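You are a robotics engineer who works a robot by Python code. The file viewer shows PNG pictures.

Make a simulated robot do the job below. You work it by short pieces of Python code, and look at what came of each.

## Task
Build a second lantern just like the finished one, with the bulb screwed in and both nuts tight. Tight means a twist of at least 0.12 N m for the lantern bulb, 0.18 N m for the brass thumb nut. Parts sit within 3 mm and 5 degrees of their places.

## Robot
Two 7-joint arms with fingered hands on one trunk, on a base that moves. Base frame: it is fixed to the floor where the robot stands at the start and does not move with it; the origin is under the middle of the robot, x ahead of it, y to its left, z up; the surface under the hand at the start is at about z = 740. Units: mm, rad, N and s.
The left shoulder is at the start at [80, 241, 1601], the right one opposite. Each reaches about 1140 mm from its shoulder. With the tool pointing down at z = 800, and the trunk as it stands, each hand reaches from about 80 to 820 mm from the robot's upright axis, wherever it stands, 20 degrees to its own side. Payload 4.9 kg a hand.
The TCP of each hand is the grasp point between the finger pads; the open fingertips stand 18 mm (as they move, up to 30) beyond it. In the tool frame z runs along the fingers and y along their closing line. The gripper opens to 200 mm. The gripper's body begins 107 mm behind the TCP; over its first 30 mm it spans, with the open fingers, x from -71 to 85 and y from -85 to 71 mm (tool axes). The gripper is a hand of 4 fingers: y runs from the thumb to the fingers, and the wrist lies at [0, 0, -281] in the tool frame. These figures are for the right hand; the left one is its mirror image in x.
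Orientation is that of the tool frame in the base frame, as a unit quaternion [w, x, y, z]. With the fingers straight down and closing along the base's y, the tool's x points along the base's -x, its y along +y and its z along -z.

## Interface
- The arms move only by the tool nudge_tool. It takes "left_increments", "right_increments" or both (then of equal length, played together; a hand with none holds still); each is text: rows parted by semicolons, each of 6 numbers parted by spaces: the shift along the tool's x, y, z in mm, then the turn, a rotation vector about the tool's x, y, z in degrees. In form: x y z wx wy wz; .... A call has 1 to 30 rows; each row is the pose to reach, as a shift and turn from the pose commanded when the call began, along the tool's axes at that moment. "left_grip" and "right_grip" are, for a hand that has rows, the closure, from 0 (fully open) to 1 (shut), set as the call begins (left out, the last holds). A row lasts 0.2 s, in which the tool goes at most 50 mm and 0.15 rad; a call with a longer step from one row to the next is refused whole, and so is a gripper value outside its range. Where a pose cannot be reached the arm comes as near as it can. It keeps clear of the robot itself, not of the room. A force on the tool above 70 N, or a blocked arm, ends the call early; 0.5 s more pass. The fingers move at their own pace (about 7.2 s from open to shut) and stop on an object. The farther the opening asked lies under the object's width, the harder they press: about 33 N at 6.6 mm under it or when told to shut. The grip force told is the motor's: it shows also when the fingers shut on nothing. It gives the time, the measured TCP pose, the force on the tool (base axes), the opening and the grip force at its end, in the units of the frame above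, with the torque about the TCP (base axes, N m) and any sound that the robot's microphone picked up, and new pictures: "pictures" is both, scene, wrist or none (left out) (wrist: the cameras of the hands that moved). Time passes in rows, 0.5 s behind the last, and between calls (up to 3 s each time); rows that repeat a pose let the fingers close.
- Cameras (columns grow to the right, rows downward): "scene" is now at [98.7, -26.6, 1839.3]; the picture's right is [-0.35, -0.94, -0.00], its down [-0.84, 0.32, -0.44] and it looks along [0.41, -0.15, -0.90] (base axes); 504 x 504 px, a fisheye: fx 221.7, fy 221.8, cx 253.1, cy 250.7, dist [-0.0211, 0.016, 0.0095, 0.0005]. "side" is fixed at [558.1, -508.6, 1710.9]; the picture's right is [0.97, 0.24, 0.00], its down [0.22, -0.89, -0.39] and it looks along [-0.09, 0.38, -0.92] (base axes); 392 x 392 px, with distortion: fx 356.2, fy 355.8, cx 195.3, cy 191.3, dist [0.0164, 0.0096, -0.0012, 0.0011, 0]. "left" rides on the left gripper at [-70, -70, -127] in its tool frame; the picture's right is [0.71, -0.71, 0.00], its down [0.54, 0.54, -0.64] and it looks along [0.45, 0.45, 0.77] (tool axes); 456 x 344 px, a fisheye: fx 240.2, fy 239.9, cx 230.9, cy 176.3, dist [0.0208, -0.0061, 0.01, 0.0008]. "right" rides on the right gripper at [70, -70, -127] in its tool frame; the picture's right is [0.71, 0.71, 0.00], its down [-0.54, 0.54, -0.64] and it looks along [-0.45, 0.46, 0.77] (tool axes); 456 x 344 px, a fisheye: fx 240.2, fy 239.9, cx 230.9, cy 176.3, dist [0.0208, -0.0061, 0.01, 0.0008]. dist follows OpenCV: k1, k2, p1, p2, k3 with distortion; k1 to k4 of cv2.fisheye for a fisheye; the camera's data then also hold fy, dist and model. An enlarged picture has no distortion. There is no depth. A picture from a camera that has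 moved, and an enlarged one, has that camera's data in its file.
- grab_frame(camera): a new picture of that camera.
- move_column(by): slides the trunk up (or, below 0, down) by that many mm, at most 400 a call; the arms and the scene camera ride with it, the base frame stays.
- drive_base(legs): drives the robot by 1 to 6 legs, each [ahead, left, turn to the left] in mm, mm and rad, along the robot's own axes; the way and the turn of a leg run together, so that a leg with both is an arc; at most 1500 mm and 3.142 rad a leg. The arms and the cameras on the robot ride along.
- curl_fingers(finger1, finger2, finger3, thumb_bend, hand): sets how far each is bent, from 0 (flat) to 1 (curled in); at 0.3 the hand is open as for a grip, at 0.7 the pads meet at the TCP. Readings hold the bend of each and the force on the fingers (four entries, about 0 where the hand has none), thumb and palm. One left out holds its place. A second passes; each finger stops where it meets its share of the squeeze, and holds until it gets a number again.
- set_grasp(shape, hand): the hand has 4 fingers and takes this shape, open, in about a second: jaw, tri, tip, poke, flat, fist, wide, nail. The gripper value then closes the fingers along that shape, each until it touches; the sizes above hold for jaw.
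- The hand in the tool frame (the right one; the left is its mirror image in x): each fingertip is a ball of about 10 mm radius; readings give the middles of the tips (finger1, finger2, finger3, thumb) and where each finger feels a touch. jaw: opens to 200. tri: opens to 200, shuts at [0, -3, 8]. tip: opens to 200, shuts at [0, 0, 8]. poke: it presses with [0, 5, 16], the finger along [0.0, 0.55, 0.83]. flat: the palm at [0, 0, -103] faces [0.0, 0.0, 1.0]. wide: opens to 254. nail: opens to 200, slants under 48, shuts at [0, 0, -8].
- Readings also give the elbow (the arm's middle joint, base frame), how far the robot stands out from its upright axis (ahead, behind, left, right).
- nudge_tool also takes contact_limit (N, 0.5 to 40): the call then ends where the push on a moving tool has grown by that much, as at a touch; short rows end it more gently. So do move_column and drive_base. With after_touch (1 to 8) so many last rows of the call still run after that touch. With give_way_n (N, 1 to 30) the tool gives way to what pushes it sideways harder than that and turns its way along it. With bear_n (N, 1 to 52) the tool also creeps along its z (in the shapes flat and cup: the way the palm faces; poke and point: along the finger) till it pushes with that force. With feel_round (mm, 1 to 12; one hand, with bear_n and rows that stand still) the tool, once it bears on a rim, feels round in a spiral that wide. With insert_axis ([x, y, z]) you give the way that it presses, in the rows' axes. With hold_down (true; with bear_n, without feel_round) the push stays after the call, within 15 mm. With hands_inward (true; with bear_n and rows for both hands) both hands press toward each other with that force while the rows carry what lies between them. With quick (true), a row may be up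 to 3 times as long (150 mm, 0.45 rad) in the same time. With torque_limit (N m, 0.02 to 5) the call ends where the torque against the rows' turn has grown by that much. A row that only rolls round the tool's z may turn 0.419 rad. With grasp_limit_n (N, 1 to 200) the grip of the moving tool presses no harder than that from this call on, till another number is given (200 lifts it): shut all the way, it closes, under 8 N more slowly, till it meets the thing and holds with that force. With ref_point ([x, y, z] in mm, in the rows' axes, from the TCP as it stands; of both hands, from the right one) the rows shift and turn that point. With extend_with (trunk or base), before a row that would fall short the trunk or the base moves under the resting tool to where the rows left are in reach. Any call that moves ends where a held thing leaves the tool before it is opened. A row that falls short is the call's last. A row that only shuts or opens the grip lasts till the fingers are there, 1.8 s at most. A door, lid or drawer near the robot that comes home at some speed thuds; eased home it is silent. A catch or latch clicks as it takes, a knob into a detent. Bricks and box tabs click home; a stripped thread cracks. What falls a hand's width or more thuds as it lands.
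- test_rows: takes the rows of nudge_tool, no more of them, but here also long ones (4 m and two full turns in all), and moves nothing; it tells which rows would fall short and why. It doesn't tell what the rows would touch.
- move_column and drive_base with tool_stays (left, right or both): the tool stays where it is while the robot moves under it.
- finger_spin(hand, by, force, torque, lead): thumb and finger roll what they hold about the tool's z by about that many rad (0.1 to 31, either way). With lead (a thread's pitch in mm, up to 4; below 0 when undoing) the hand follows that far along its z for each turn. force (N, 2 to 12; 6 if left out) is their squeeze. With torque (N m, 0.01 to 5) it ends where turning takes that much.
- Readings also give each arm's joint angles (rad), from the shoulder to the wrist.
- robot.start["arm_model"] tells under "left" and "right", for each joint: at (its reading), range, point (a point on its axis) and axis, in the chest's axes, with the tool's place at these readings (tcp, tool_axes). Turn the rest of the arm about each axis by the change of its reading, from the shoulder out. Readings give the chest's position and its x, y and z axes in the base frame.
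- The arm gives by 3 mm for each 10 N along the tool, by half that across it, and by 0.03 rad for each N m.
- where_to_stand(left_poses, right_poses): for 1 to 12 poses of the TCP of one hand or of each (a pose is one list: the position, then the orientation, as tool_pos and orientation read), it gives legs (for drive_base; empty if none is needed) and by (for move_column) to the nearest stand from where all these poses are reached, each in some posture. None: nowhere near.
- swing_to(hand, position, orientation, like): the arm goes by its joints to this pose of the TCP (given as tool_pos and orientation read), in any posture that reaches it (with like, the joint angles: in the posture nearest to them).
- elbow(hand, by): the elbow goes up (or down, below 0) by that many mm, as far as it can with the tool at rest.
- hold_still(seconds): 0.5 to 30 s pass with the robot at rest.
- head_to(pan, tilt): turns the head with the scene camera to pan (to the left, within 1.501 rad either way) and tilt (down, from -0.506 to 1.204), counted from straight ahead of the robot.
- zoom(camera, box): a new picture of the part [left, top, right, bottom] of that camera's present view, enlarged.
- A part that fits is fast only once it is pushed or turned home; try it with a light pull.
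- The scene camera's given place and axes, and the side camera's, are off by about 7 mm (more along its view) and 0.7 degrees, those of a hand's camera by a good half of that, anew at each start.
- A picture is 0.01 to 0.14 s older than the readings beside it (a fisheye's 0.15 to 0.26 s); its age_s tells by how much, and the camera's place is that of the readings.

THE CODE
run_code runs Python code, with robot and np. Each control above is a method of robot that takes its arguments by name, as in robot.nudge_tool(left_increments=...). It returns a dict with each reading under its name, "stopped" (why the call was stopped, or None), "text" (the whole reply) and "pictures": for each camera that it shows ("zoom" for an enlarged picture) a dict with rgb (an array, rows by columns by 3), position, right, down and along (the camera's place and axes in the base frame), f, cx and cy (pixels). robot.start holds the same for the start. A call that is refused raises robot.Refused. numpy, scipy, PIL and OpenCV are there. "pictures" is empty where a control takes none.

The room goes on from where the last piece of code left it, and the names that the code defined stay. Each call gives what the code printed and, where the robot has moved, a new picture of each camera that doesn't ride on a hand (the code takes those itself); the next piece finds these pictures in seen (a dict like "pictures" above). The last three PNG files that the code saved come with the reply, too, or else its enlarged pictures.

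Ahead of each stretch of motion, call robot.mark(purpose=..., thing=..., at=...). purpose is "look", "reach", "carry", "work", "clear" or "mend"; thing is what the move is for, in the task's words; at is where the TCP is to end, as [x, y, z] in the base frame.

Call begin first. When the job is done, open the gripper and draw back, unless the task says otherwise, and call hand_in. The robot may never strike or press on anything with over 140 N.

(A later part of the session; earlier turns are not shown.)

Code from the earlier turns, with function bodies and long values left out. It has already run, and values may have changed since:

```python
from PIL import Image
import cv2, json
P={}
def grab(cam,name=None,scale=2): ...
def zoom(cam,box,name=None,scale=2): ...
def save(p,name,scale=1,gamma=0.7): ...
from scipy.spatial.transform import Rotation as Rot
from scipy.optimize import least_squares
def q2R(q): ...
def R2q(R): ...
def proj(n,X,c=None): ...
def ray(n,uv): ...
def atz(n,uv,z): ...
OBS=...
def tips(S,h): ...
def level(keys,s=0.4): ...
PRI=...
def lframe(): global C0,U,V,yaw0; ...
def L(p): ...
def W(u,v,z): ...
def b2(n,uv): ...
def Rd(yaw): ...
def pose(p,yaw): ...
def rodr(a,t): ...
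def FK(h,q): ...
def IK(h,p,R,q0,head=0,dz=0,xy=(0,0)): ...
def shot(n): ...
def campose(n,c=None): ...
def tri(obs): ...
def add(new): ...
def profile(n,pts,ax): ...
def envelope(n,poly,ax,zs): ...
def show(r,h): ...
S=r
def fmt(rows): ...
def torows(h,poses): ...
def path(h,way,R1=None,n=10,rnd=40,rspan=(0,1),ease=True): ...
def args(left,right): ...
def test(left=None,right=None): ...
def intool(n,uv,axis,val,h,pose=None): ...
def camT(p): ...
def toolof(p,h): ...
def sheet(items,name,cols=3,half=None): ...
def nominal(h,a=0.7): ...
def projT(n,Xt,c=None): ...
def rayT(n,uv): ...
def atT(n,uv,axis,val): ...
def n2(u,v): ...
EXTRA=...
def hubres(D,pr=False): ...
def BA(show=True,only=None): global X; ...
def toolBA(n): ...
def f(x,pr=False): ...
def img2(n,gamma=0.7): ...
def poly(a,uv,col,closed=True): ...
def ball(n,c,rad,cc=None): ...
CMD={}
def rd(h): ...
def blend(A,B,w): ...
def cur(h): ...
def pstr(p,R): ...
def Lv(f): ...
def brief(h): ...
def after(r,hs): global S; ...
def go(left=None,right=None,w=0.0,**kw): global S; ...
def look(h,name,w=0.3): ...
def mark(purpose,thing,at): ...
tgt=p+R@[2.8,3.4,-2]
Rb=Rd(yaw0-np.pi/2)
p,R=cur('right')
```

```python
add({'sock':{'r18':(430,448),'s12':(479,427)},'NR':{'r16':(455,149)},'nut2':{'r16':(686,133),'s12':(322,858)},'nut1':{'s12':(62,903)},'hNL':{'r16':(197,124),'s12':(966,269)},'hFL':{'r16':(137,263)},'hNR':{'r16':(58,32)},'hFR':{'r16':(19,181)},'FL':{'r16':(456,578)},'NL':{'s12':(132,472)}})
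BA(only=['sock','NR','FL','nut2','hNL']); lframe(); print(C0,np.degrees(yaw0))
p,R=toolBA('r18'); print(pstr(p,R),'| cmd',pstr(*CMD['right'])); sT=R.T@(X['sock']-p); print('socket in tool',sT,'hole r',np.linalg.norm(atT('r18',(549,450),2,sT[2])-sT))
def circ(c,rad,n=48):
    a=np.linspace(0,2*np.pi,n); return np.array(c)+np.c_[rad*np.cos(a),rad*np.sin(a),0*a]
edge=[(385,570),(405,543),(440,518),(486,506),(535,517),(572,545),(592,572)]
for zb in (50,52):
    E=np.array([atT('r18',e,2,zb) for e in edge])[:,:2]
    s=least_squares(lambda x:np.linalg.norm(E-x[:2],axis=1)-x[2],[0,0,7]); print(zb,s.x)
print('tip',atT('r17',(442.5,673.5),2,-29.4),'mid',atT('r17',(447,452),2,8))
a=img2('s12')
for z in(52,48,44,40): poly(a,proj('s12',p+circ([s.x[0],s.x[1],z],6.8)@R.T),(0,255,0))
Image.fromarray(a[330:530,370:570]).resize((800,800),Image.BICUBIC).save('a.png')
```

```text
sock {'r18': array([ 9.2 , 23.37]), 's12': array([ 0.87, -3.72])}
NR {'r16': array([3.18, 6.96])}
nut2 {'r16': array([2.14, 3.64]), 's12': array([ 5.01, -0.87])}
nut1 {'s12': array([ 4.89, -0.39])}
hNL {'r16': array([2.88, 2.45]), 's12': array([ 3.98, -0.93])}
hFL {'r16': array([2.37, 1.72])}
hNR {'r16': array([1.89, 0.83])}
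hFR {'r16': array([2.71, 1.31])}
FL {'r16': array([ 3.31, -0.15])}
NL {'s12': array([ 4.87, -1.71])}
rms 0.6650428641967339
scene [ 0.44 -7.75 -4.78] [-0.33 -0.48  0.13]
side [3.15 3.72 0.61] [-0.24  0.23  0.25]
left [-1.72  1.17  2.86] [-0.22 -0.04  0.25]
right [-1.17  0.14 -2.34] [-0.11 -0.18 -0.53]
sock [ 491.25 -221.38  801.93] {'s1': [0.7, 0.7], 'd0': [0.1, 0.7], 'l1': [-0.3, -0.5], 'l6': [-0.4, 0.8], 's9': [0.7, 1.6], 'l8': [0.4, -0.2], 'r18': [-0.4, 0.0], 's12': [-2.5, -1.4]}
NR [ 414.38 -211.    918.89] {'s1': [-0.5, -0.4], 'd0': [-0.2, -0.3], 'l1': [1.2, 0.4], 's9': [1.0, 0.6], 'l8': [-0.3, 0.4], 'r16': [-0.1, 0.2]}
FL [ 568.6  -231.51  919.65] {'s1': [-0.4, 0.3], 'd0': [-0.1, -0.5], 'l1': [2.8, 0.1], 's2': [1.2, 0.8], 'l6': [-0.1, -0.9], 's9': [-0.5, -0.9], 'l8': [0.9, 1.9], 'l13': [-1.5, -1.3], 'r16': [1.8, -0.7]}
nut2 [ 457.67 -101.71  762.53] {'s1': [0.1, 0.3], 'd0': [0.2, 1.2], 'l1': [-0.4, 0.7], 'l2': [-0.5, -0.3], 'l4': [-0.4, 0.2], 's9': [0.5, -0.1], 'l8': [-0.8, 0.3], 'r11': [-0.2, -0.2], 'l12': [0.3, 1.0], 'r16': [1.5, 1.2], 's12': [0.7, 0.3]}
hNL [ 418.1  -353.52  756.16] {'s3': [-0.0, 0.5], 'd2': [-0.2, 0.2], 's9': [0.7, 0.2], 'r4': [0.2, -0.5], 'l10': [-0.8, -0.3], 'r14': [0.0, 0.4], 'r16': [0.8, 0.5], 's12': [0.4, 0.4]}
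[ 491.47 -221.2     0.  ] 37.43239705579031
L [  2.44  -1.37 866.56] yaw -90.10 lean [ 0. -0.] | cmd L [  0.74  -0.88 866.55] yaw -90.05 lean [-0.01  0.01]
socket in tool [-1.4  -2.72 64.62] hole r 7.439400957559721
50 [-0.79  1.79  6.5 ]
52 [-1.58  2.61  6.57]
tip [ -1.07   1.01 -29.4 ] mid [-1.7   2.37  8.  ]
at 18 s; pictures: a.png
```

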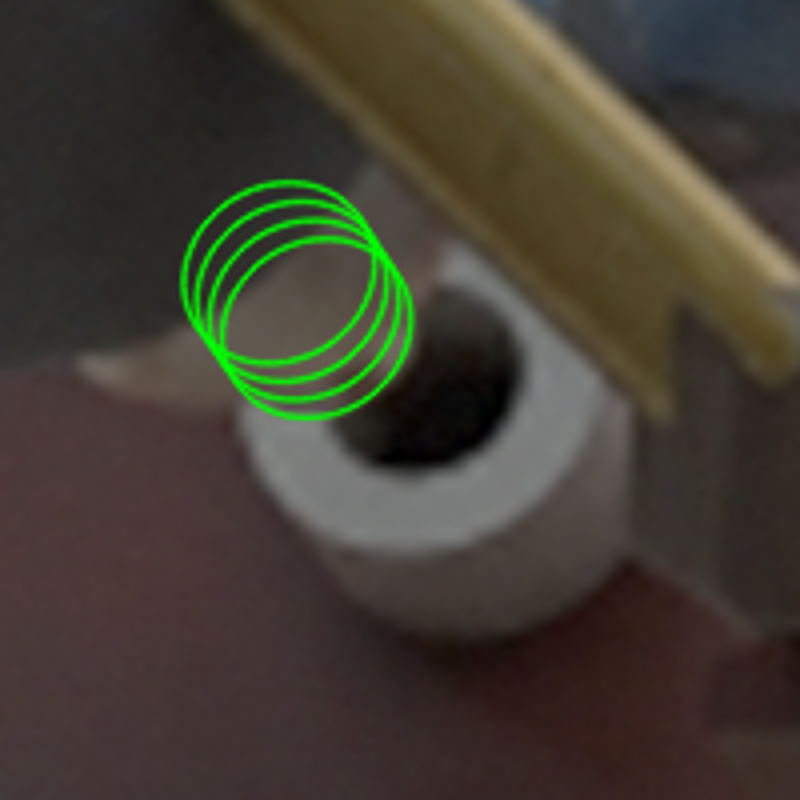

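```python
CMD['right']=blend(CMD['right'],toolBA('r18'),0.85)
p,R=cur('right'); o=np.array([-0.9,-4.1,0])
mark('carry','lantern bulb',p+R@(o+[0,0,18]))
rows=[(p+R@(o*k+[0,0,z]),R) for k,z in((0.6,2),(1,5),(1,8),(1,10.5),(1,12.5),(1,14),(1,15.5),(1,17),(1,18.5),(1,20),(1,21.5),(1,23))]
r=go(right=rows,contact_limit=3)
zoom('right',[197,98,267,168],'r19'); print(pstr(*toolof(P['r19'],'right'))); zoom('right',[165,95,305,235],'r20')
```

```text
t 21.7 stopped stopped in row 12 (right hand): the force on the tool changed by as much as was asked; the commanded pose now lies on the row's line, as far along as the tool got
right read L [ -0.21  -1.16 843.  ] yaw -90.15 lean [0.1  0.21] | cmd L [ -0.21  -1.16 843.  ] yaw -90.15 lean [0.1  0.21]
   F [ 1.3   0.11 -1.3 ] M [0.03 0.02 0.02] w 29.3 gf 9.5 [0.0, 8.4, 0.0, 0.1, 7.4, 0.1] tips [-0.9, 24.1, 7.8] [-1.0, -24.2, 8.1] q [ 0.2   0.49 -1.33  1.31  0.47 -1.45 -0.21]
  * right_touch [None, [-0.5, 16.6, 7.9], None, [0.3, -17.3, 7.0]]
  * stopped in row 12 (right hand) the force on the tool changed by as much as was asked; the commanded pose now lies on the row's line, as far along as the tool got
L [ -0.48   0.57 842.41] yaw -90.16 lean [0.04 0.05]
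at 22 s; pictures: scene, side, r19.png, r20.png
```

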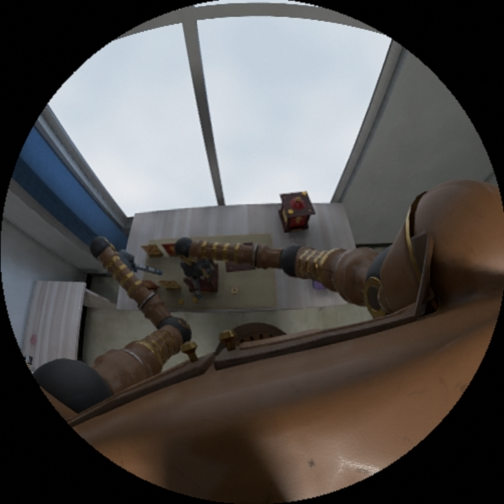

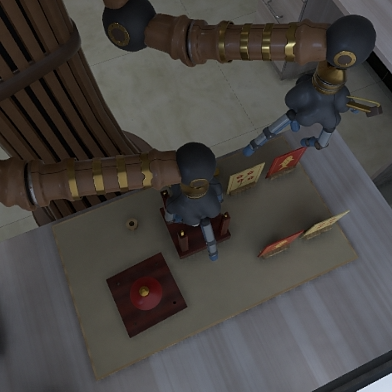

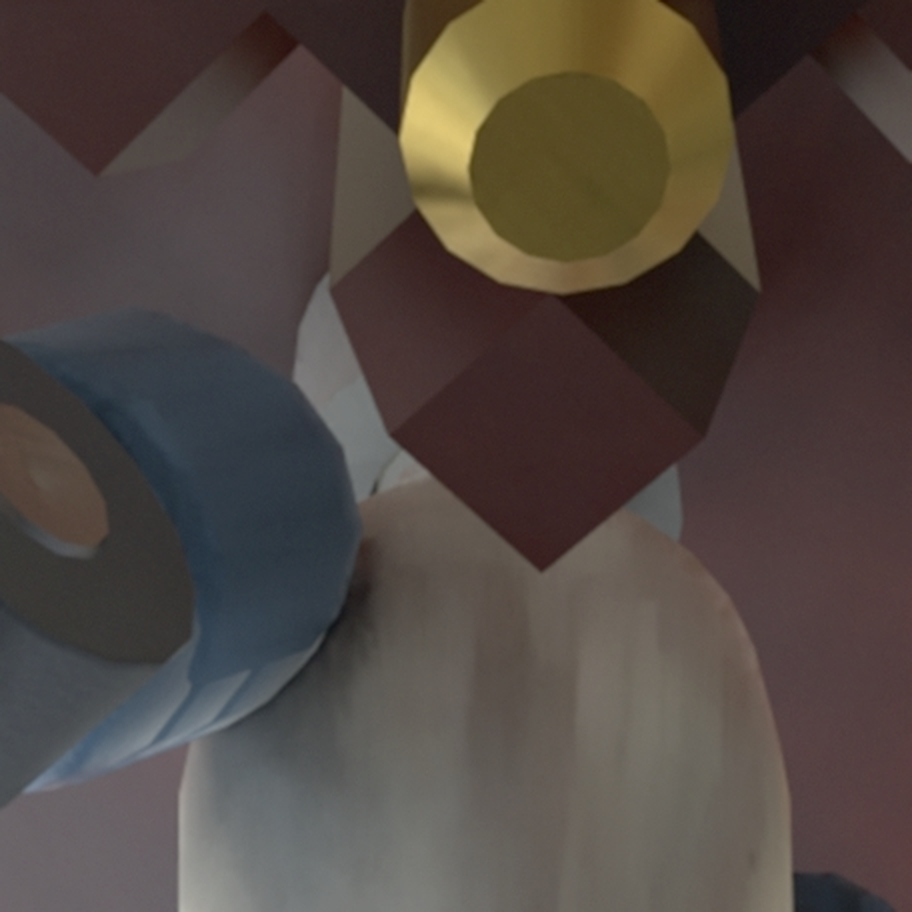

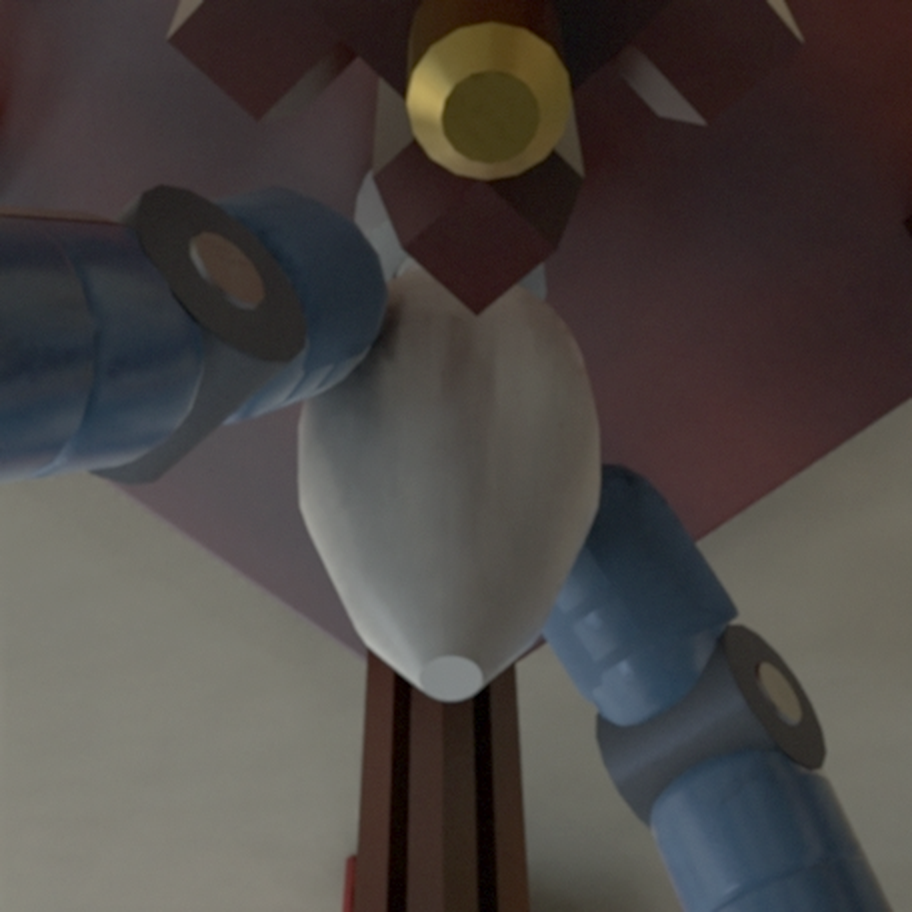

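```python
CMD['right']=blend(CMD['right'],toolof(P['r19'],'right'),0.5)
p,R=cur('right')
mark('work','lantern bulb',W(0,0,836))
r=go(right=[(p,R)]*4,bear_n=3)
if rd('right')[0][2]>838:
    r=robot.finger_spin(hand='right',by=9.0,force=6,torque=0.08,lead=2.0); S=r; CMD['right']=rd('right'); after(r,['right'])
look('right','r21',0.5); zoom('right',[165,95,305,235],'r22'); zoom('side',[150,170,250,270],'d7')
```

```text
t 22.7 stopped None
right read L [ -0.65  -0.75 842.  ] yaw -90.15 lean [0.2  0.16] | cmd L [ -0.65  -0.75 842.  ] yaw -90.15 lean [0.2  0.16]
   F [1.47 0.87 1.8 ] M [0.01 0.04 0.03] w 29.4 gf 8.9 [0.0, 9.6, 0.1, 0.0, 7.9, 0.0] tips [-0.9, 24.1, 7.8] [-1.0, -24.2, 8.1] q [ 0.2   0.49 -1.33  1.31  0.47 -1.45 -0.22]
  * left_mean force [0.07, 0.0, 0.3]
  * right_mean force [0.87, 0.77, 2.36]
  * right_touch [None, [-0.9, 16.9, 7.9], None, [0.3, -16.6, 6.9]]
t 32.7 stopped the twist at the wrist rose to the torque asked for
right read L [ -1.18  -2.03 842.7 ] yaw -125.81 lean [ 0.08 -0.24] | cmd L [ -1.18  -2.03 842.7 ] yaw -125.81 lean [ 0.08 -0.24]
   F [-0.06 -0.42  0.  ] M [ 0.01 -0.    0.  ] w 42.3 gf 0.1 [0.0, 0.1, 0.0, 0.0, 0.0, 0.0] tips [0.9, 30.6, 7.6] [0.0, -30.5, 8.0] q [ 0.13  0.4  -1.14  1.31  0.37 -1.49  0.31]
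  * left_mean force [0.15, -0.06, 0.1]
  * right_mean force [0.27, 0.75, -0.21]
  * fingers rolled 0.489
  * strokes 2
right cam L [ -2.46   0.33 840.27] yaw -125.83 lean [ 0.13 -0.33]
at 33 s; pictures: scene, side, r21.png, r22.png, d7.png
```

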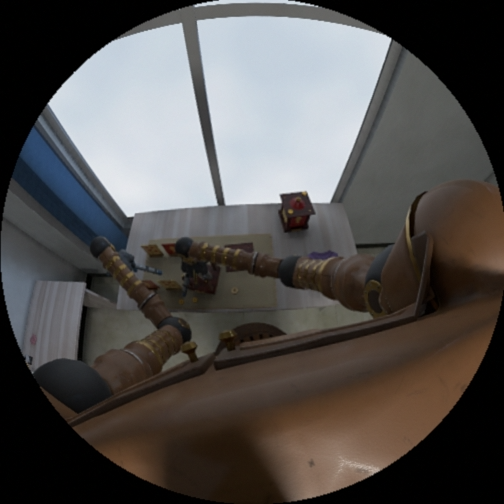

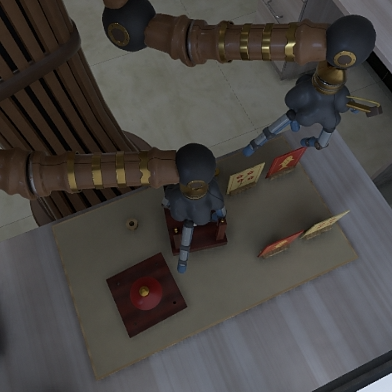

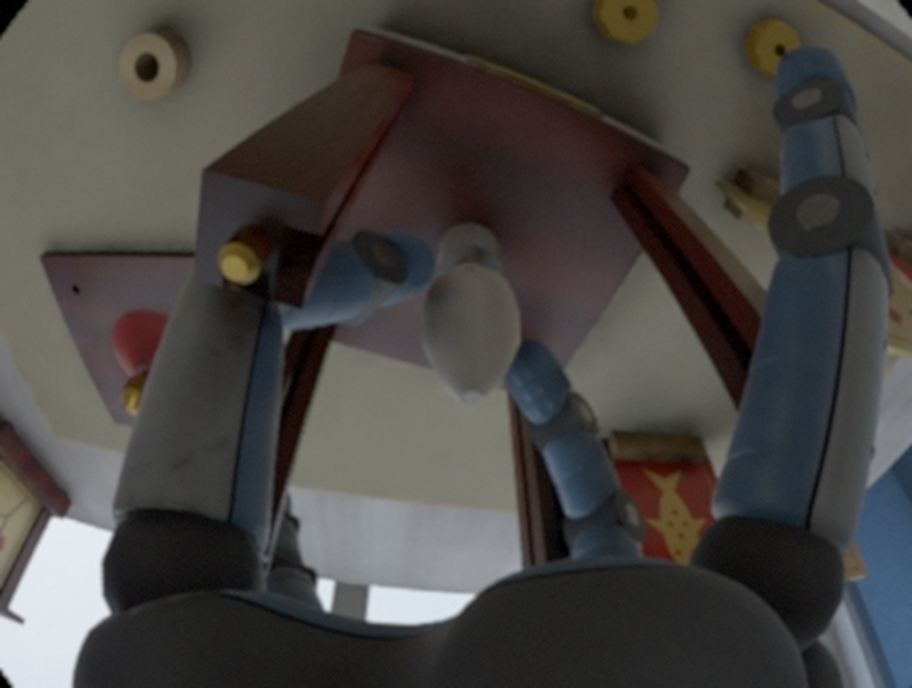

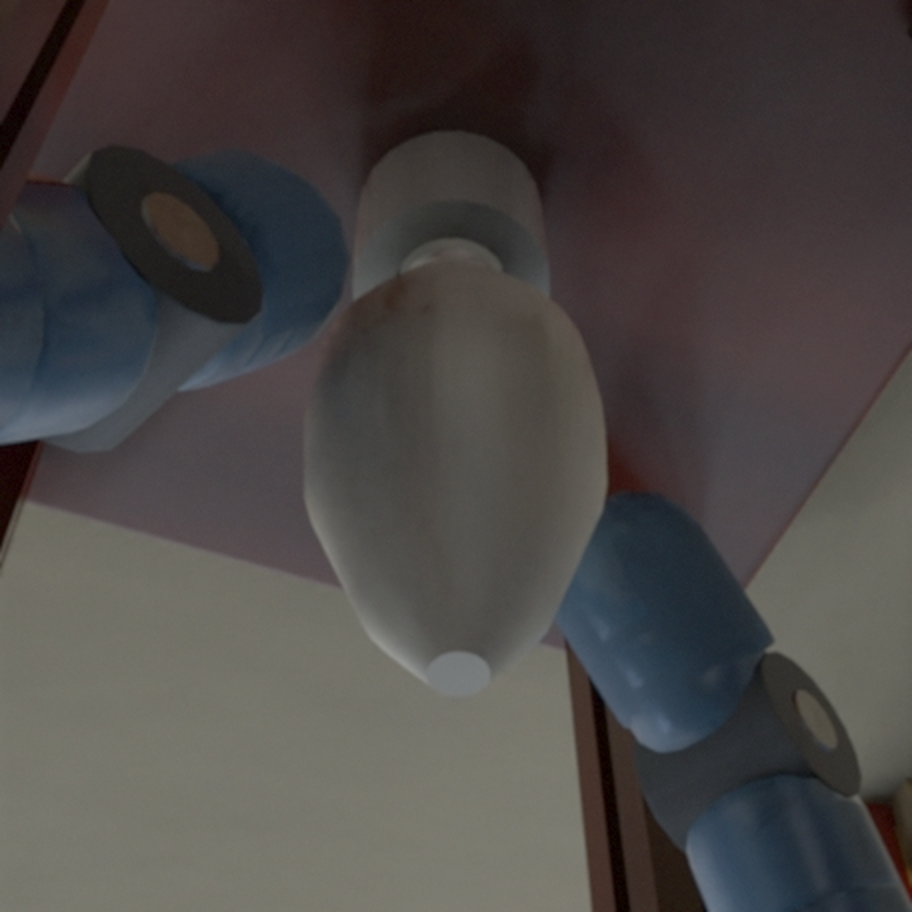

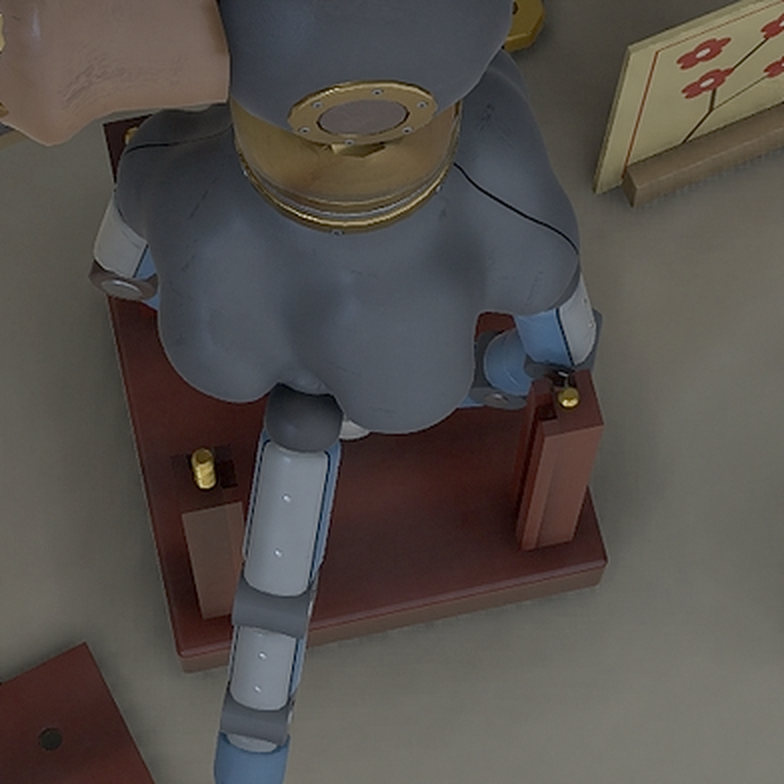

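```python
print(r['text'][-900:]); print(S['right_fingertips'],S['right_bend'])
ZP={'NL':934.6,'FR':934.6,'NR':919.2,'FL':919.2,'sock':801.9}
LOC={'NL':(55,-55),'FR':(-55,55),'NR':(-55,-55),'FL':(55,55),'sock':(0,0)}
def BW(u,v,z,B=None):
    B=BASE if B is None else B; a=yaw0+B[2]
    return W(B[0],B[1],z)+u*np.array([np.cos(a),np.sin(a),0])+v*np.array([np.sin(a),-np.cos(a),0])
def fitbase(obs,B0=(0,0,0)):
    def f(B): return np.concatenate([(atz(n,uv,ZP[k])-BW(*LOC[k],ZP[k],B))[:2] for n,k,uv in obs])
    s=least_squares(f,B0); print('base',s.x[:2],np.degrees(s.x[2]),'res',s.fun); return s.x
BASE=fitbase([('d7','FL',(569,398)),('d7','FR',(202,454))])
B2=fitbase([('r21','NR',(236,267)),('d7','FL',(569,398)),('d7','FR',(202,454))])
fitbase([('d6','FL',(595,354)),('d6','FR',(253,481)),('d6','NR',(116,179))])
def tipz(n,uv):
    t,d=ray(n,uv); ax=BW(0,0,0); s=-((t-ax)[:2]@d[:2])/(d[:2]@d[:2]); return L(t+s*d)
print(tipz('r22',(459,673)),tipz('r20',(451,678)))
print(atT('r22',(459,673),2,-29.4),atT('r22',(452,292),2,40))
```

```text
-220.3, 842.7]
right_orientation: [-0.002, 0.697, 0.717, 0.001]
right_force: [-0.3, 0.3, 0.0]
right_mean force: [0.27, 0.75, -0.21]
right_moment: [0.01, 0.01, 0.0]
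right_width: 42.3
right_finger_force: 0.1
right_shape: tip
right_bend: [0.0, 0.62, 0.0, 0.62]
right_finger forces: [0.0, 0.1, 0.0, 0.0, 0.0, 0.0]
right_fingertips: [[140.1, -0.7, -7.5], [0.9, 30.6, 7.6], [-144.2, -0.5, -10.3], [0.0, -30.5, 8.0]]
right_joint angles: [0.129, 0.403, -1.136, 1.311, 0.367, -1.489, 0.314]
right_elbow: [96.4, -345.3, 1195.7]
trunk travel left (down, up): [-618.0, 222.0]
robot x, y, heading: [2.9, -3.4, -0.606]
stands out: [691.0, 300.0, 551.0, 327.0]
chest position: [5.7, -1.5, 1599.5]
chest axes: [[0.8227, -0.5685, -0.0036], [0.5685, 0.8227, -0.0009], [0.0035, -0.0013, 1.0]]
head pan, tilt: [-0.358, 1.115]
fingers rolled: 0.489
strokes: 2
stopped: the twist at the wrist rose to the torque asked for
[[140.1, -0.7, -7.5], [0.9, 30.6, 7.6], [-144.2, -0.5, -10.3], [0.0, -30.5, 8.0]] [0.0, 0.62, 0.0, 0.62]
base [-0.1  -0.99] -12.11832826946711 res [-0.05 -0.03  0.05  0.03]
base [-0.89 -0.95] -11.512904091495878 res [-0.16 -0.53  0.28 -0.29 -0.12  0.81]
base [ 0.04 -0.08] -0.028665129312690833 res [ 0.08  0.01 -0.21  0.23  0.13 -0.24]
[ -1.24  -0.77 872.07] [ -0.54  -0.53 874.59]
[  0.12   2.07 -29.4 ] [ 0.47  1.17 40.  ]
at 33 s; pictures: none, as the robot has not moved
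```

```python
import io, contextlib
def quiet(f,*a,**k):
    with contextlib.redirect_stdout(io.StringIO()): return f(*a,**k)
ymid=yaw0-np.pi/2+BASE[2]; A=np.radians(18)
pc=W(-0.6,-0.8,841.2)
def yawof(R): return np.arctan2(-R[0,1],R[1,1])
def line(r,h='right'):
    p,R=rd(h); print('t',r['time_s'],(r['stopped'] or '')[:60],L(p),'rel yaw %.1f'%np.degrees(yawof(R)-ymid),'F',Lv(r[h+'_force']),'Mz',r[h+'_moment'][2],'w',r[h+'_width'],r[h+'_finger forces'],'bend',r[h+'_bend'][0],r.get(h+'_touch'),{k:v for k,v in r.items() if 'sound' in k or 'heard' in k})
def back(first=False):
    p,R=cur('right'); y=yawof(R)
    rows=([] if first else [(p,R)])+[(pc,Rd(y+(ymid+A-y)*k)) for k in(0.3,0.7,1)]
    r=quiet(go,right=rows,right_grip=0.8); line(r); return r
def stroke(lim=0.07,g=8):
    p,R=cur('right'); y=yawof(R)
    rows=[(p,R),(p,R)]+[(pc-[0,0,1.0*k],Rd(y+(ymid-A-y)*k)) for k in(0.2,0.5,0.8,1)]
    r=quiet(go,right=rows,right_grip=1,grasp_limit_n=g,torque_limit=lim); line(r); return r
mark('work','lantern bulb',pc)
back(True); zoom('right',[165,95,305,235],'r23')
for i in range(3):
    r=stroke(g=6)
    if r['stopped']: break
    back()
zoom('right',[165,95,305,235],'r24'); zoom('side',[150,170,250,270],'d8')
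```

```text
t 33.8  [  0.36  -1.74 842.3 ] rel yaw 18.2 F [ 0.56  0.43 -0.2 ] Mz -0.03 w 39.1 [0.1, 0.1, 0.1, 0.0, 0.0, 0.1] bend 0.01 None {}
t 36.2  [ -0.92  -1.71 841.4 ] rel yaw -18.3 F [-0.76  0.17  1.7 ] Mz 0.03 w 28.4 [0.1, 6.4, 0.1, 0.0, 7.2, 0.0] bend 0.25 [None, [0.1, 15.9, 8.7], None, [-0.3, -17.2, 8.5]] {}
t 38.3  [ -0.66  -1.89 841.7 ] rel yaw 18.3 F [0.32 0.24 0.2 ] Mz 0.0 w 38.9 [0.0, 0.1, 0.1, 0.0, 0.0, 0.1] bend 0.0 None {}
t 40.5  [ -1.14  -1.75 841.  ] rel yaw -18.3 F [-0.82  0.25  0.6 ] Mz 0.05 w 28.7 [0.1, 6.1, 0.0, 0.1, 6.4, 0.1] bend 0.25 [None, [-1.3, 17.0, 8.1], None, [0.6, -17.5, 8.3]] {}
t 42.6  [  0.11  -0.92 842.6 ] rel yaw 17.9 F [ 0.72 -0.45 -0.4 ] Mz -0.03 w 39.3 [0.0, 0.0, 0.0, 0.0, 0.1, 0.0] bend 0.0 None {}
t 44.9  [ -0.56  -2.19 842.1 ] rel yaw -18.2 F [-1.15  1.51  1.1 ] Mz 0.03 w 30.4 [0.1, 5.4, 0.0, 0.0, 5.9, 0.1] bend 0.26 [None, [-0.2, 15.9, 7.9], None, [0.1, -18.7, 6.8]] {}
t 47.0  [  1.06  -2.33 843.2 ] rel yaw 17.9 F [ 0.29  0.6  -0.5 ] Mz 0.0 w 39.9 [0.1, 0.1, 0.1, 0.0, 0.0, 0.0] bend 0.0 None {}
at 47 s; pictures: scene, side, r23.png, r24.png, d8.png
```

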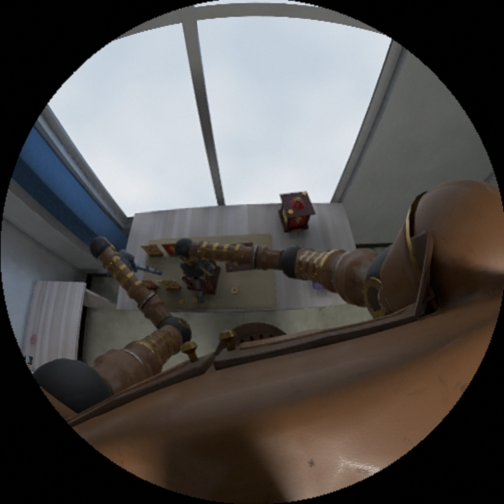

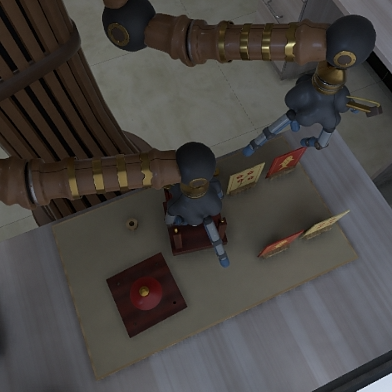

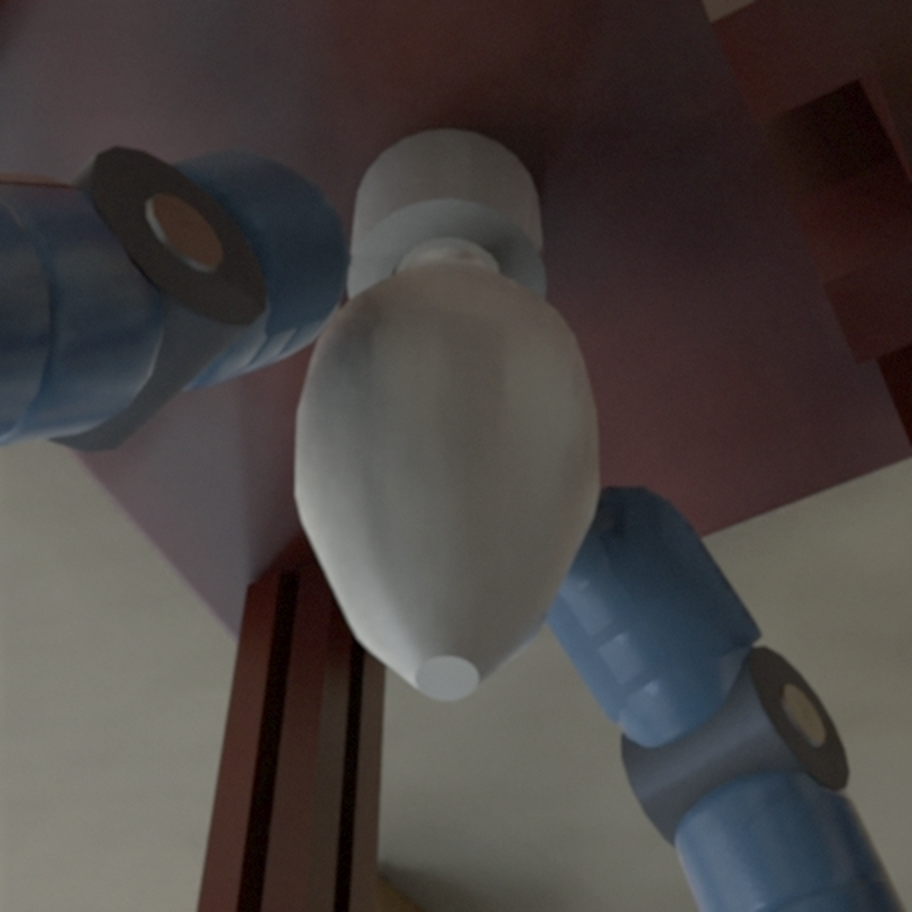

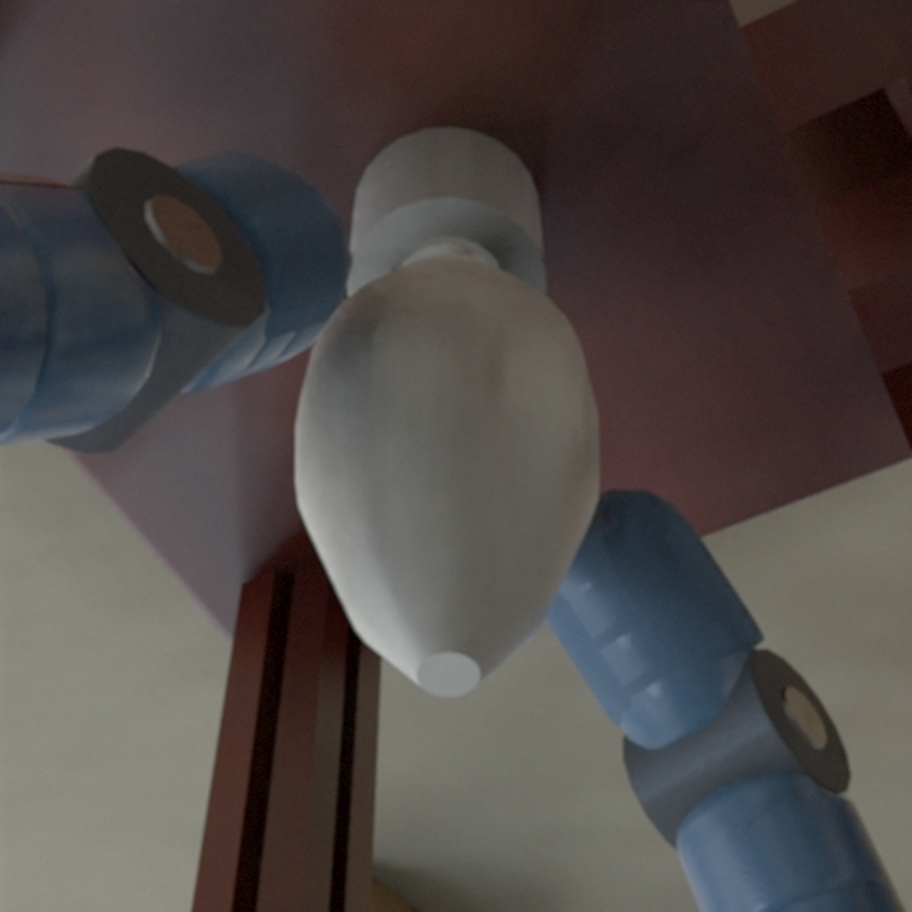

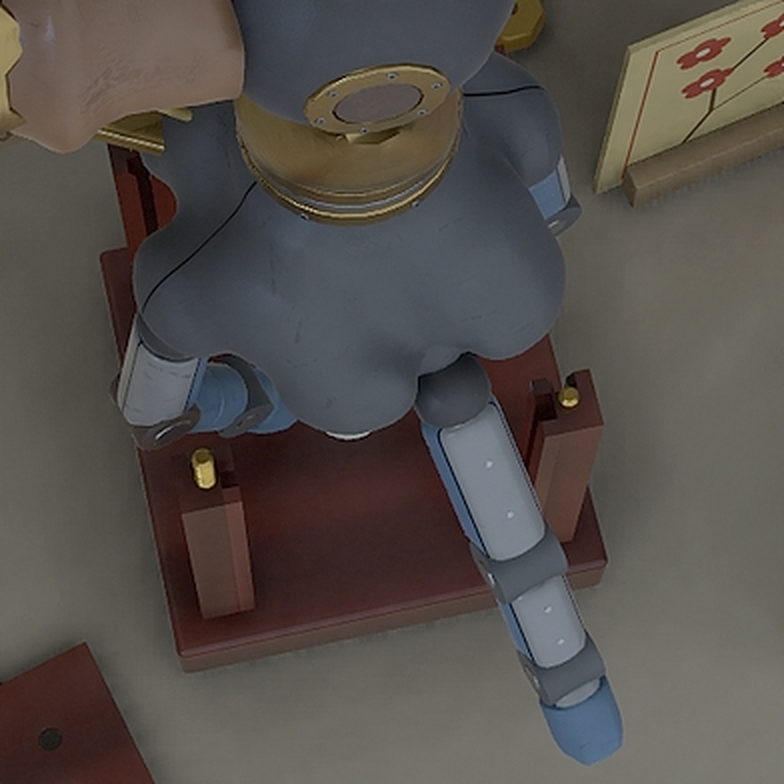

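```python
def back():
    p,R=cur('right'); y=yawof(R)
    rows=[(p+(pc-p)*min(1,k*2+0.15),Rd(y+(ymid+A-y)*k)) for k in(0.015,0.3,0.7,1)]
    r=quiet(go,right=rows,right_grip=0.81); line(r); return r
def stroke(lim=0.07,g=8):
    p,R=cur('right'); y=yawof(R)
    rows=[(pc-[0,0,1.0*k],Rd(y+(ymid-A-y)*k)) for k in(0.015,0.05,0.3,0.6,0.85,1)]
    r=quiet(go,right=rows,right_grip=0.87,grasp_limit_n=g,torque_limit=lim); line(r); return r
def basechk():
    p=robot.zoom(camera='side',box=[150,170,250,270])['pictures']['zoom']
    g=lambda q:cv2.cvtColor(np.asarray(q['rgb']).astype(np.uint8),cv2.COLOR_RGB2GRAY).astype(np.float32)
    T=g(P['d8'])[315:345,78:108]; I=g(p)[300:360,63:123]; m=cv2.matchTemplate(I,T,cv2.TM_CCOEFF_NORMED); y,x=np.unravel_index(m.argmax(),m.shape); return x-15,y-15,round(float(m.max()),2)
A=np.radians(19)
for i in range(6):
    r=stroke(); c=basechk(); print('base shift px',c)
    if r['stopped'] or abs(c[0])+abs(c[1])>1: break
    pc=pc-[0,0,0.2]
    back()
zoom('right',[165,95,305,235],'r25'); zoom('side',[150,170,250,270],'d9')
```

```text
t 48.7  [  0.55  -0.84 840.8 ] rel yaw -19.2 F [-1.05  0.71  0.5 ] Mz 0.03 w 31.8 [0.0, 6.6, 0.1, 0.1, 6.8, 0.1] bend 0.19 [None, [-1.5, 15.6, 7.5], None, [0.3, -18.0, 6.6]] {}
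base shift px (np.int64(0), np.int64(0), 1.0)
t 50.0  [  0.51  -1.12 841.3 ] rel yaw 19.0 F [-0.48  0.14  0.5 ] Mz 0.04 w 38.1 [0.1, 0.0, 0.0, 0.0, 0.0, 0.1] bend 0.15 None {}
t 51.7  [  0.83  -0.87 840.8 ] rel yaw -19.5 F [-1.65  1.    0.5 ] Mz 0.03 w 33.7 [0.0, 4.9, 0.0, 0.0, 7.0, 0.0] bend 0.23 [None, [-1.3, 15.3, 7.3], None, [0.0, -17.9, 6.7]] {}
base shift px (np.int64(0), np.int64(0), 1.0)
t 53.0  [ -0.     0.38 841.3 ] rel yaw 19.0 F [-0.07  0.58 -0.4 ] Mz 0.01 w 35.5 [0.0, 0.3, 0.0, 0.0, 0.0, 0.0] bend 0.23 None {}
t 54.7  [ -0.59  -0.83 840.5 ] rel yaw -19.4 F [-1.6  -0.22 -0.2 ] Mz -0.01 w 33.3 [0.0, 5.6, 0.0, 0.0, 6.2, 0.1] bend 0.24 [None, [-0.3, 17.4, 7.0], None, [0.1, -17.1, 6.5]] {}
base shift px (np.int64(0), np.int64(0), 1.0)
t 56.0  [  0.77  -0.79 841.7 ] rel yaw 18.9 F [-0.56 -0.43  0.  ] Mz 0.01 w 39.2 [0.1, 0.0, 0.0, 0.0, 0.3, 0.0] bend 0.24 None {}
t 57.6  [ -0.78  -0.09 840.5 ] rel yaw -19.5 F [-3.41 -0.97  0.  ] Mz 0.01 w 32.2 [0.1, 4.8, 0.0, 0.1, 8.4, 0.0] bend 0.21 [None, [-0.6, 16.4, 6.4], None, [0.7, -18.0, 8.5]] {}
base shift px (np.int64(0), np.int64(0), 1.0)
t 58.9  [ -0.42  -2.21 842.9 ] rel yaw 19.0 F [ 0.06  0.42 -0.5 ] Mz 0.03 w 36.8 [0.0, 0.0, 0.0, 0.1, 0.0, 0.1] bend 0.11 None {}
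t 60.7  [  0.33   0.76 840.2 ] rel yaw -19.0 F [-1.19 -0.91 -0.3 ] Mz 0.02 w 33.2 [0.0, 5.6, 0.0, 0.0, 7.0, 0.1] bend 0.23 [None, [-0.8, 16.4, 7.0], None, [1.2, -18.5, 7.5]] {}
base shift px (np.int64(0), np.int64(0), 1.0)
t 62.1  [  0.14   0.36 841.9 ] rel yaw 18.7 F [ 0.06 -0.08  0.4 ] Mz -0.02 w 38.3 [0.0, 0.1, 0.0, 0.0, 0.0, 0.0] bend 0.11 None {}
t 63.8  [ -0.73  -0.81 841.5 ] rel yaw -19.3 F [-0.44  0.42  0.3 ] Mz 0.05 w 32.8 [0.0, 6.1, 0.1, 0.0, 6.2, 0.0] bend 0.23 [None, [0.1, 17.6, 7.9], None, [0.6, -18.5, 7.3]] {}
base shift px (np.int64(0), np.int64(0), 1.0)
t 65.4  [  0.82   0.13 839.9 ] rel yaw 18.8 F [ 0.09  0.7  -0.3 ] Mz -0.01 w 36.9 [0.1, 0.0, 0.1, 0.0, 0.0, 0.1] bend 0.13 None {}
at 65 s; pictures: scene, side, r25.png, d9.png
```

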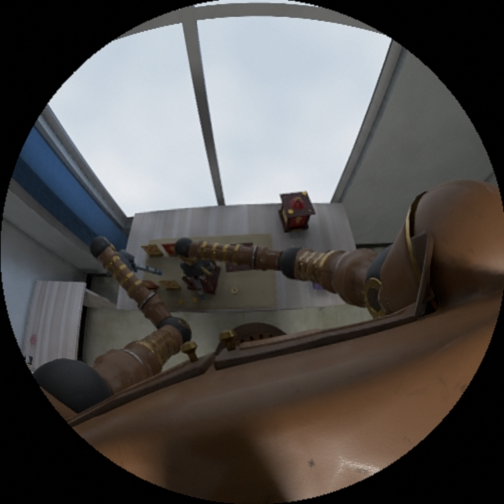

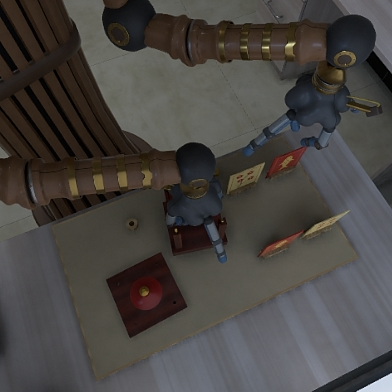

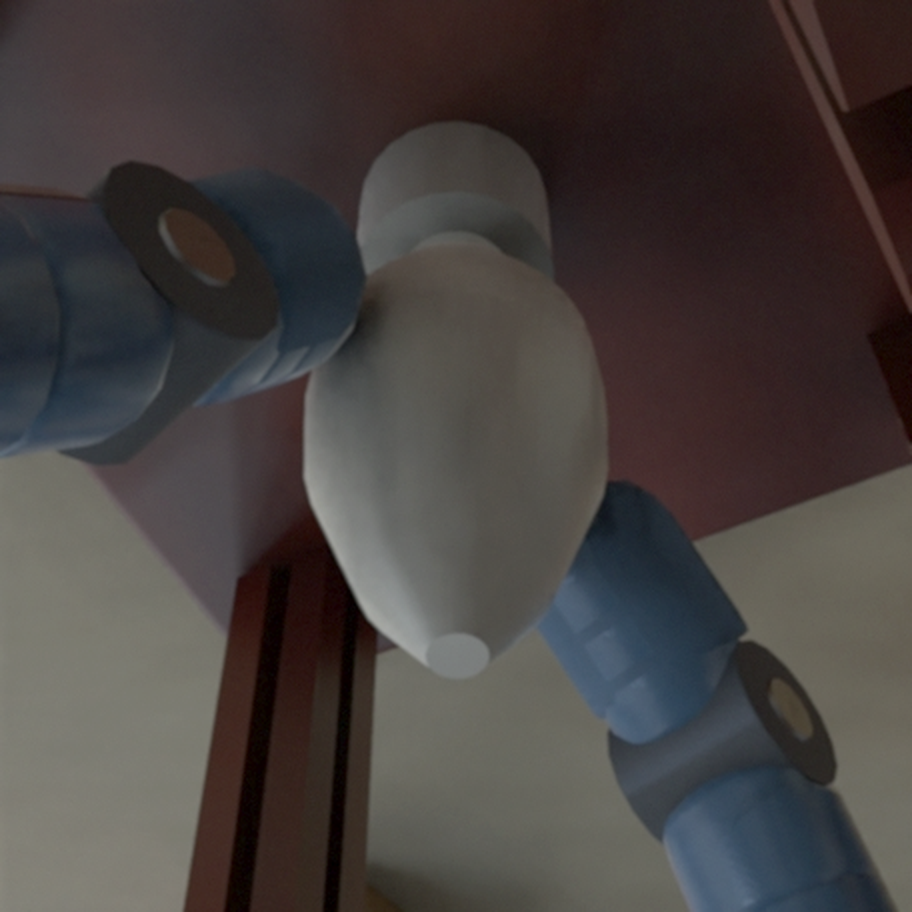

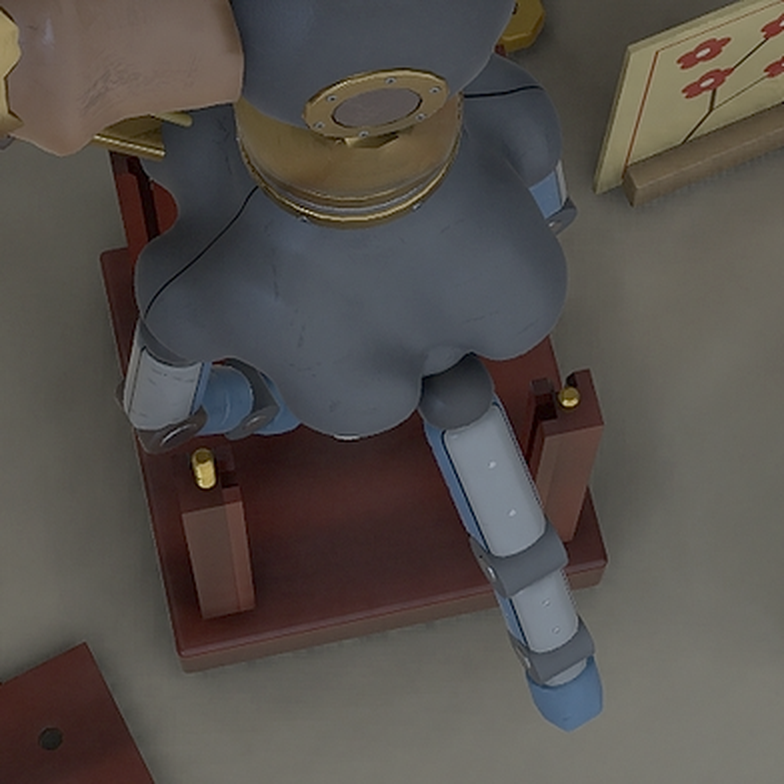

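```python
def back():
    p,R=cur('right'); y=yawof(R)
    rows=[(p+(pc-p)*min(1,k*2+0.15),Rd(y+(ymid+A-y)*k)) for k in(0.015,0.04,0.35,0.75,1)]
    r=quiet(go,right=rows,right_grip=0.795); line(r); return r
def stroke(lim=0.07,g=8):
    p,R=cur('right'); y=yawof(R)
    rows=[(pc-[0,0,0.8*k],Rd(y+(ymid-A-y)*k)) for k in(0.015,0.04,0.25,0.5,0.75,1)]
    r=quiet(go,right=rows,right_grip=0.87,grasp_limit_n=g,torque_limit=lim); line(r); return r
pc=pc-0.7*U-0.8*V
def run(n):
    global pc
    for i in range(n):
        r=stroke(); c=basechk()
        if r['stopped'] or abs(c[0])+abs(c[1])>1 or r['right_moment'][2]>0.085: print('base shift px',c); break
        F=np.array(r['right_force']); pc=pc+np.r_[0.15*F[:2],-0.2 if pc[2]>838 else 0]
        back()
run(8)
zoom('right',[165,95,305,235],'r26'); zoom('side',[150,170,250,270],'d10')
```

```text
t 67.1  [ -0.76  -2.09 841.3 ] rel yaw -19.3 F [-0.71  0.59 -0.3 ] Mz 0.02 w 33.1 [0.1, 5.8, 0.1, 0.0, 5.7, 0.0] bend 0.16 [None, [-1.3, 17.2, 7.6], None, [1.0, -16.9, 7.1]] {}
t 68.6  [ -0.63  -0.61 841.1 ] rel yaw 19.1 F [-0.11  0.8   0.3 ] Mz 0.01 w 41.6 [0.0, 0.1, 0.0, 0.1, 0.0, 0.0] bend 0.0 None {}
t 70.3  [ -0.39  -3.07 840.6 ] rel yaw -19.2 F [ 0.06  0.42 -1.4 ] Mz 0.01 w 33.3 [0.0, 6.3, 0.0, 0.0, 5.8, 0.0] bend 0.21 [None, [0.0, 17.3, 7.3], None, [0.1, -17.7, 7.6]] {}
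t 71.8  [ -1.06  -1.69 840.3 ] rel yaw 18.9 F [0.21 1.04 0.3 ] Mz -0.01 w 41.6 [0.1, 0.0, 0.0, 0.0, 0.0, 0.1] bend 0.0 None {}
t 73.5  [ -0.66  -1.89 840.3 ] rel yaw -19.5 F [-0.88 -0.17 -0.4 ] Mz 0.02 w 33.8 [0.0, 5.6, 0.1, 0.0, 6.5, 0.0] bend 0.19 [None, [0.2, 17.2, 7.8], None, [0.0, -16.4, 6.9]] {}
t 75.0  [ -1.4   -1.58 840.8 ] rel yaw 19.0 F [-0.66  0.37 -0.4 ] Mz -0.01 w 40.2 [0.0, 0.1, 0.0, 0.0, 0.0, 0.0] bend 0.0 None {}
t 76.8  [ -1.03  -0.91 840.  ] rel yaw -19.3 F [ 0.12 -1.8  -1.  ] Mz 0.03 w 31.8 [0.0, 5.9, 0.0, 0.0, 6.6, 0.0] bend 0.24 [None, [1.0, 16.9, 6.9], None, [-0.3, -17.8, 6.3]] {}
t 78.3  [ -0.95  -1.35 841.2 ] rel yaw 19.3 F [-0.03 -1.28  0.1 ] Mz 0.01 w 41.8 [0.0, 0.1, 0.0, 0.0, 0.0, 0.0] bend 0.0 None {}
t 80.0  [  0.17  -2.64 839.7 ] rel yaw -19.2 F [0.47 1.36 0.2 ] Mz 0.06 w 32.5 [0.1, 6.2, 0.0, 0.0, 5.0, 0.1] bend 0.19 [None, [-0.9, 17.4, 7.9], None, [0.6, -16.5, 7.4]] {}
t 81.5  [ -1.52  -1.92 839.3 ] rel yaw 19.1 F [ 0.3  -1.54 -0.4 ] Mz -0.03 w 39.9 [0.1, 0.1, 0.0, 0.0, 0.0, 0.1] bend 0.0 None {}
t 83.2  [ -0.1   -1.96 839.1 ] rel yaw -19.5 F [ 0.67 -0.87 -0.3 ] Mz -0.01 w 32.4 [0.1, 5.7, 0.0, 0.0, 6.2, 0.0] bend 0.21 [None, [-1.2, 17.3, 7.1], None, [-1.3, -17.9, 7.1]] {}
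t 84.7  [ -0.52  -2.41 839.6 ] rel yaw 18.9 F [-0.48 -0.36  0.2 ] Mz 0.01 w 41.8 [0.1, 0.0, 0.0, 0.0, 0.0, 0.0] bend 0.0 None {}
t 86.5  [  0.41  -1.32 838.1 ] rel yaw -19.2 F [-0.23 -0.68  0.9 ] Mz 0.03 w 34.3 [0.1, 5.2, 0.0, 0.1, 5.8, 0.0] bend 0.23 [None, [0.8, 17.4, 6.5], None, [0.1, -17.5, 6.9]] {}
t 88.1  [ -0.27  -3.22 840.2 ] rel yaw 19.0 F [-0.36 -0.02  0.4 ] Mz 0.05 w 40.7 [0.0, 0.0, 0.1, 0.1, 0.0, 0.0] bend 0.0 None {}
t 89.8  [ -0.16  -1.88 838.6 ] rel yaw -19.4 F [ 0.44  0.08 -0.1 ] Mz 0.02 w 34.6 [0.1, 5.7, 0.0, 0.0, 5.8, 0.0] bend 0.2 [None, [0.1, 16.6, 7.3], None, [-0.3, -17.9, 7.5]] {}
t 91.3  [ -0.53  -2.55 839.5 ] rel yaw 18.6 F [ 0.56 -0.07  0.  ] Mz 0.05 w 40.0 [0.1, 0.1, 0.1, 0.1, 0.0, 0.0] bend 0.0 None {}
at 91 s; pictures: scene, side, r26.png, d10.png
```

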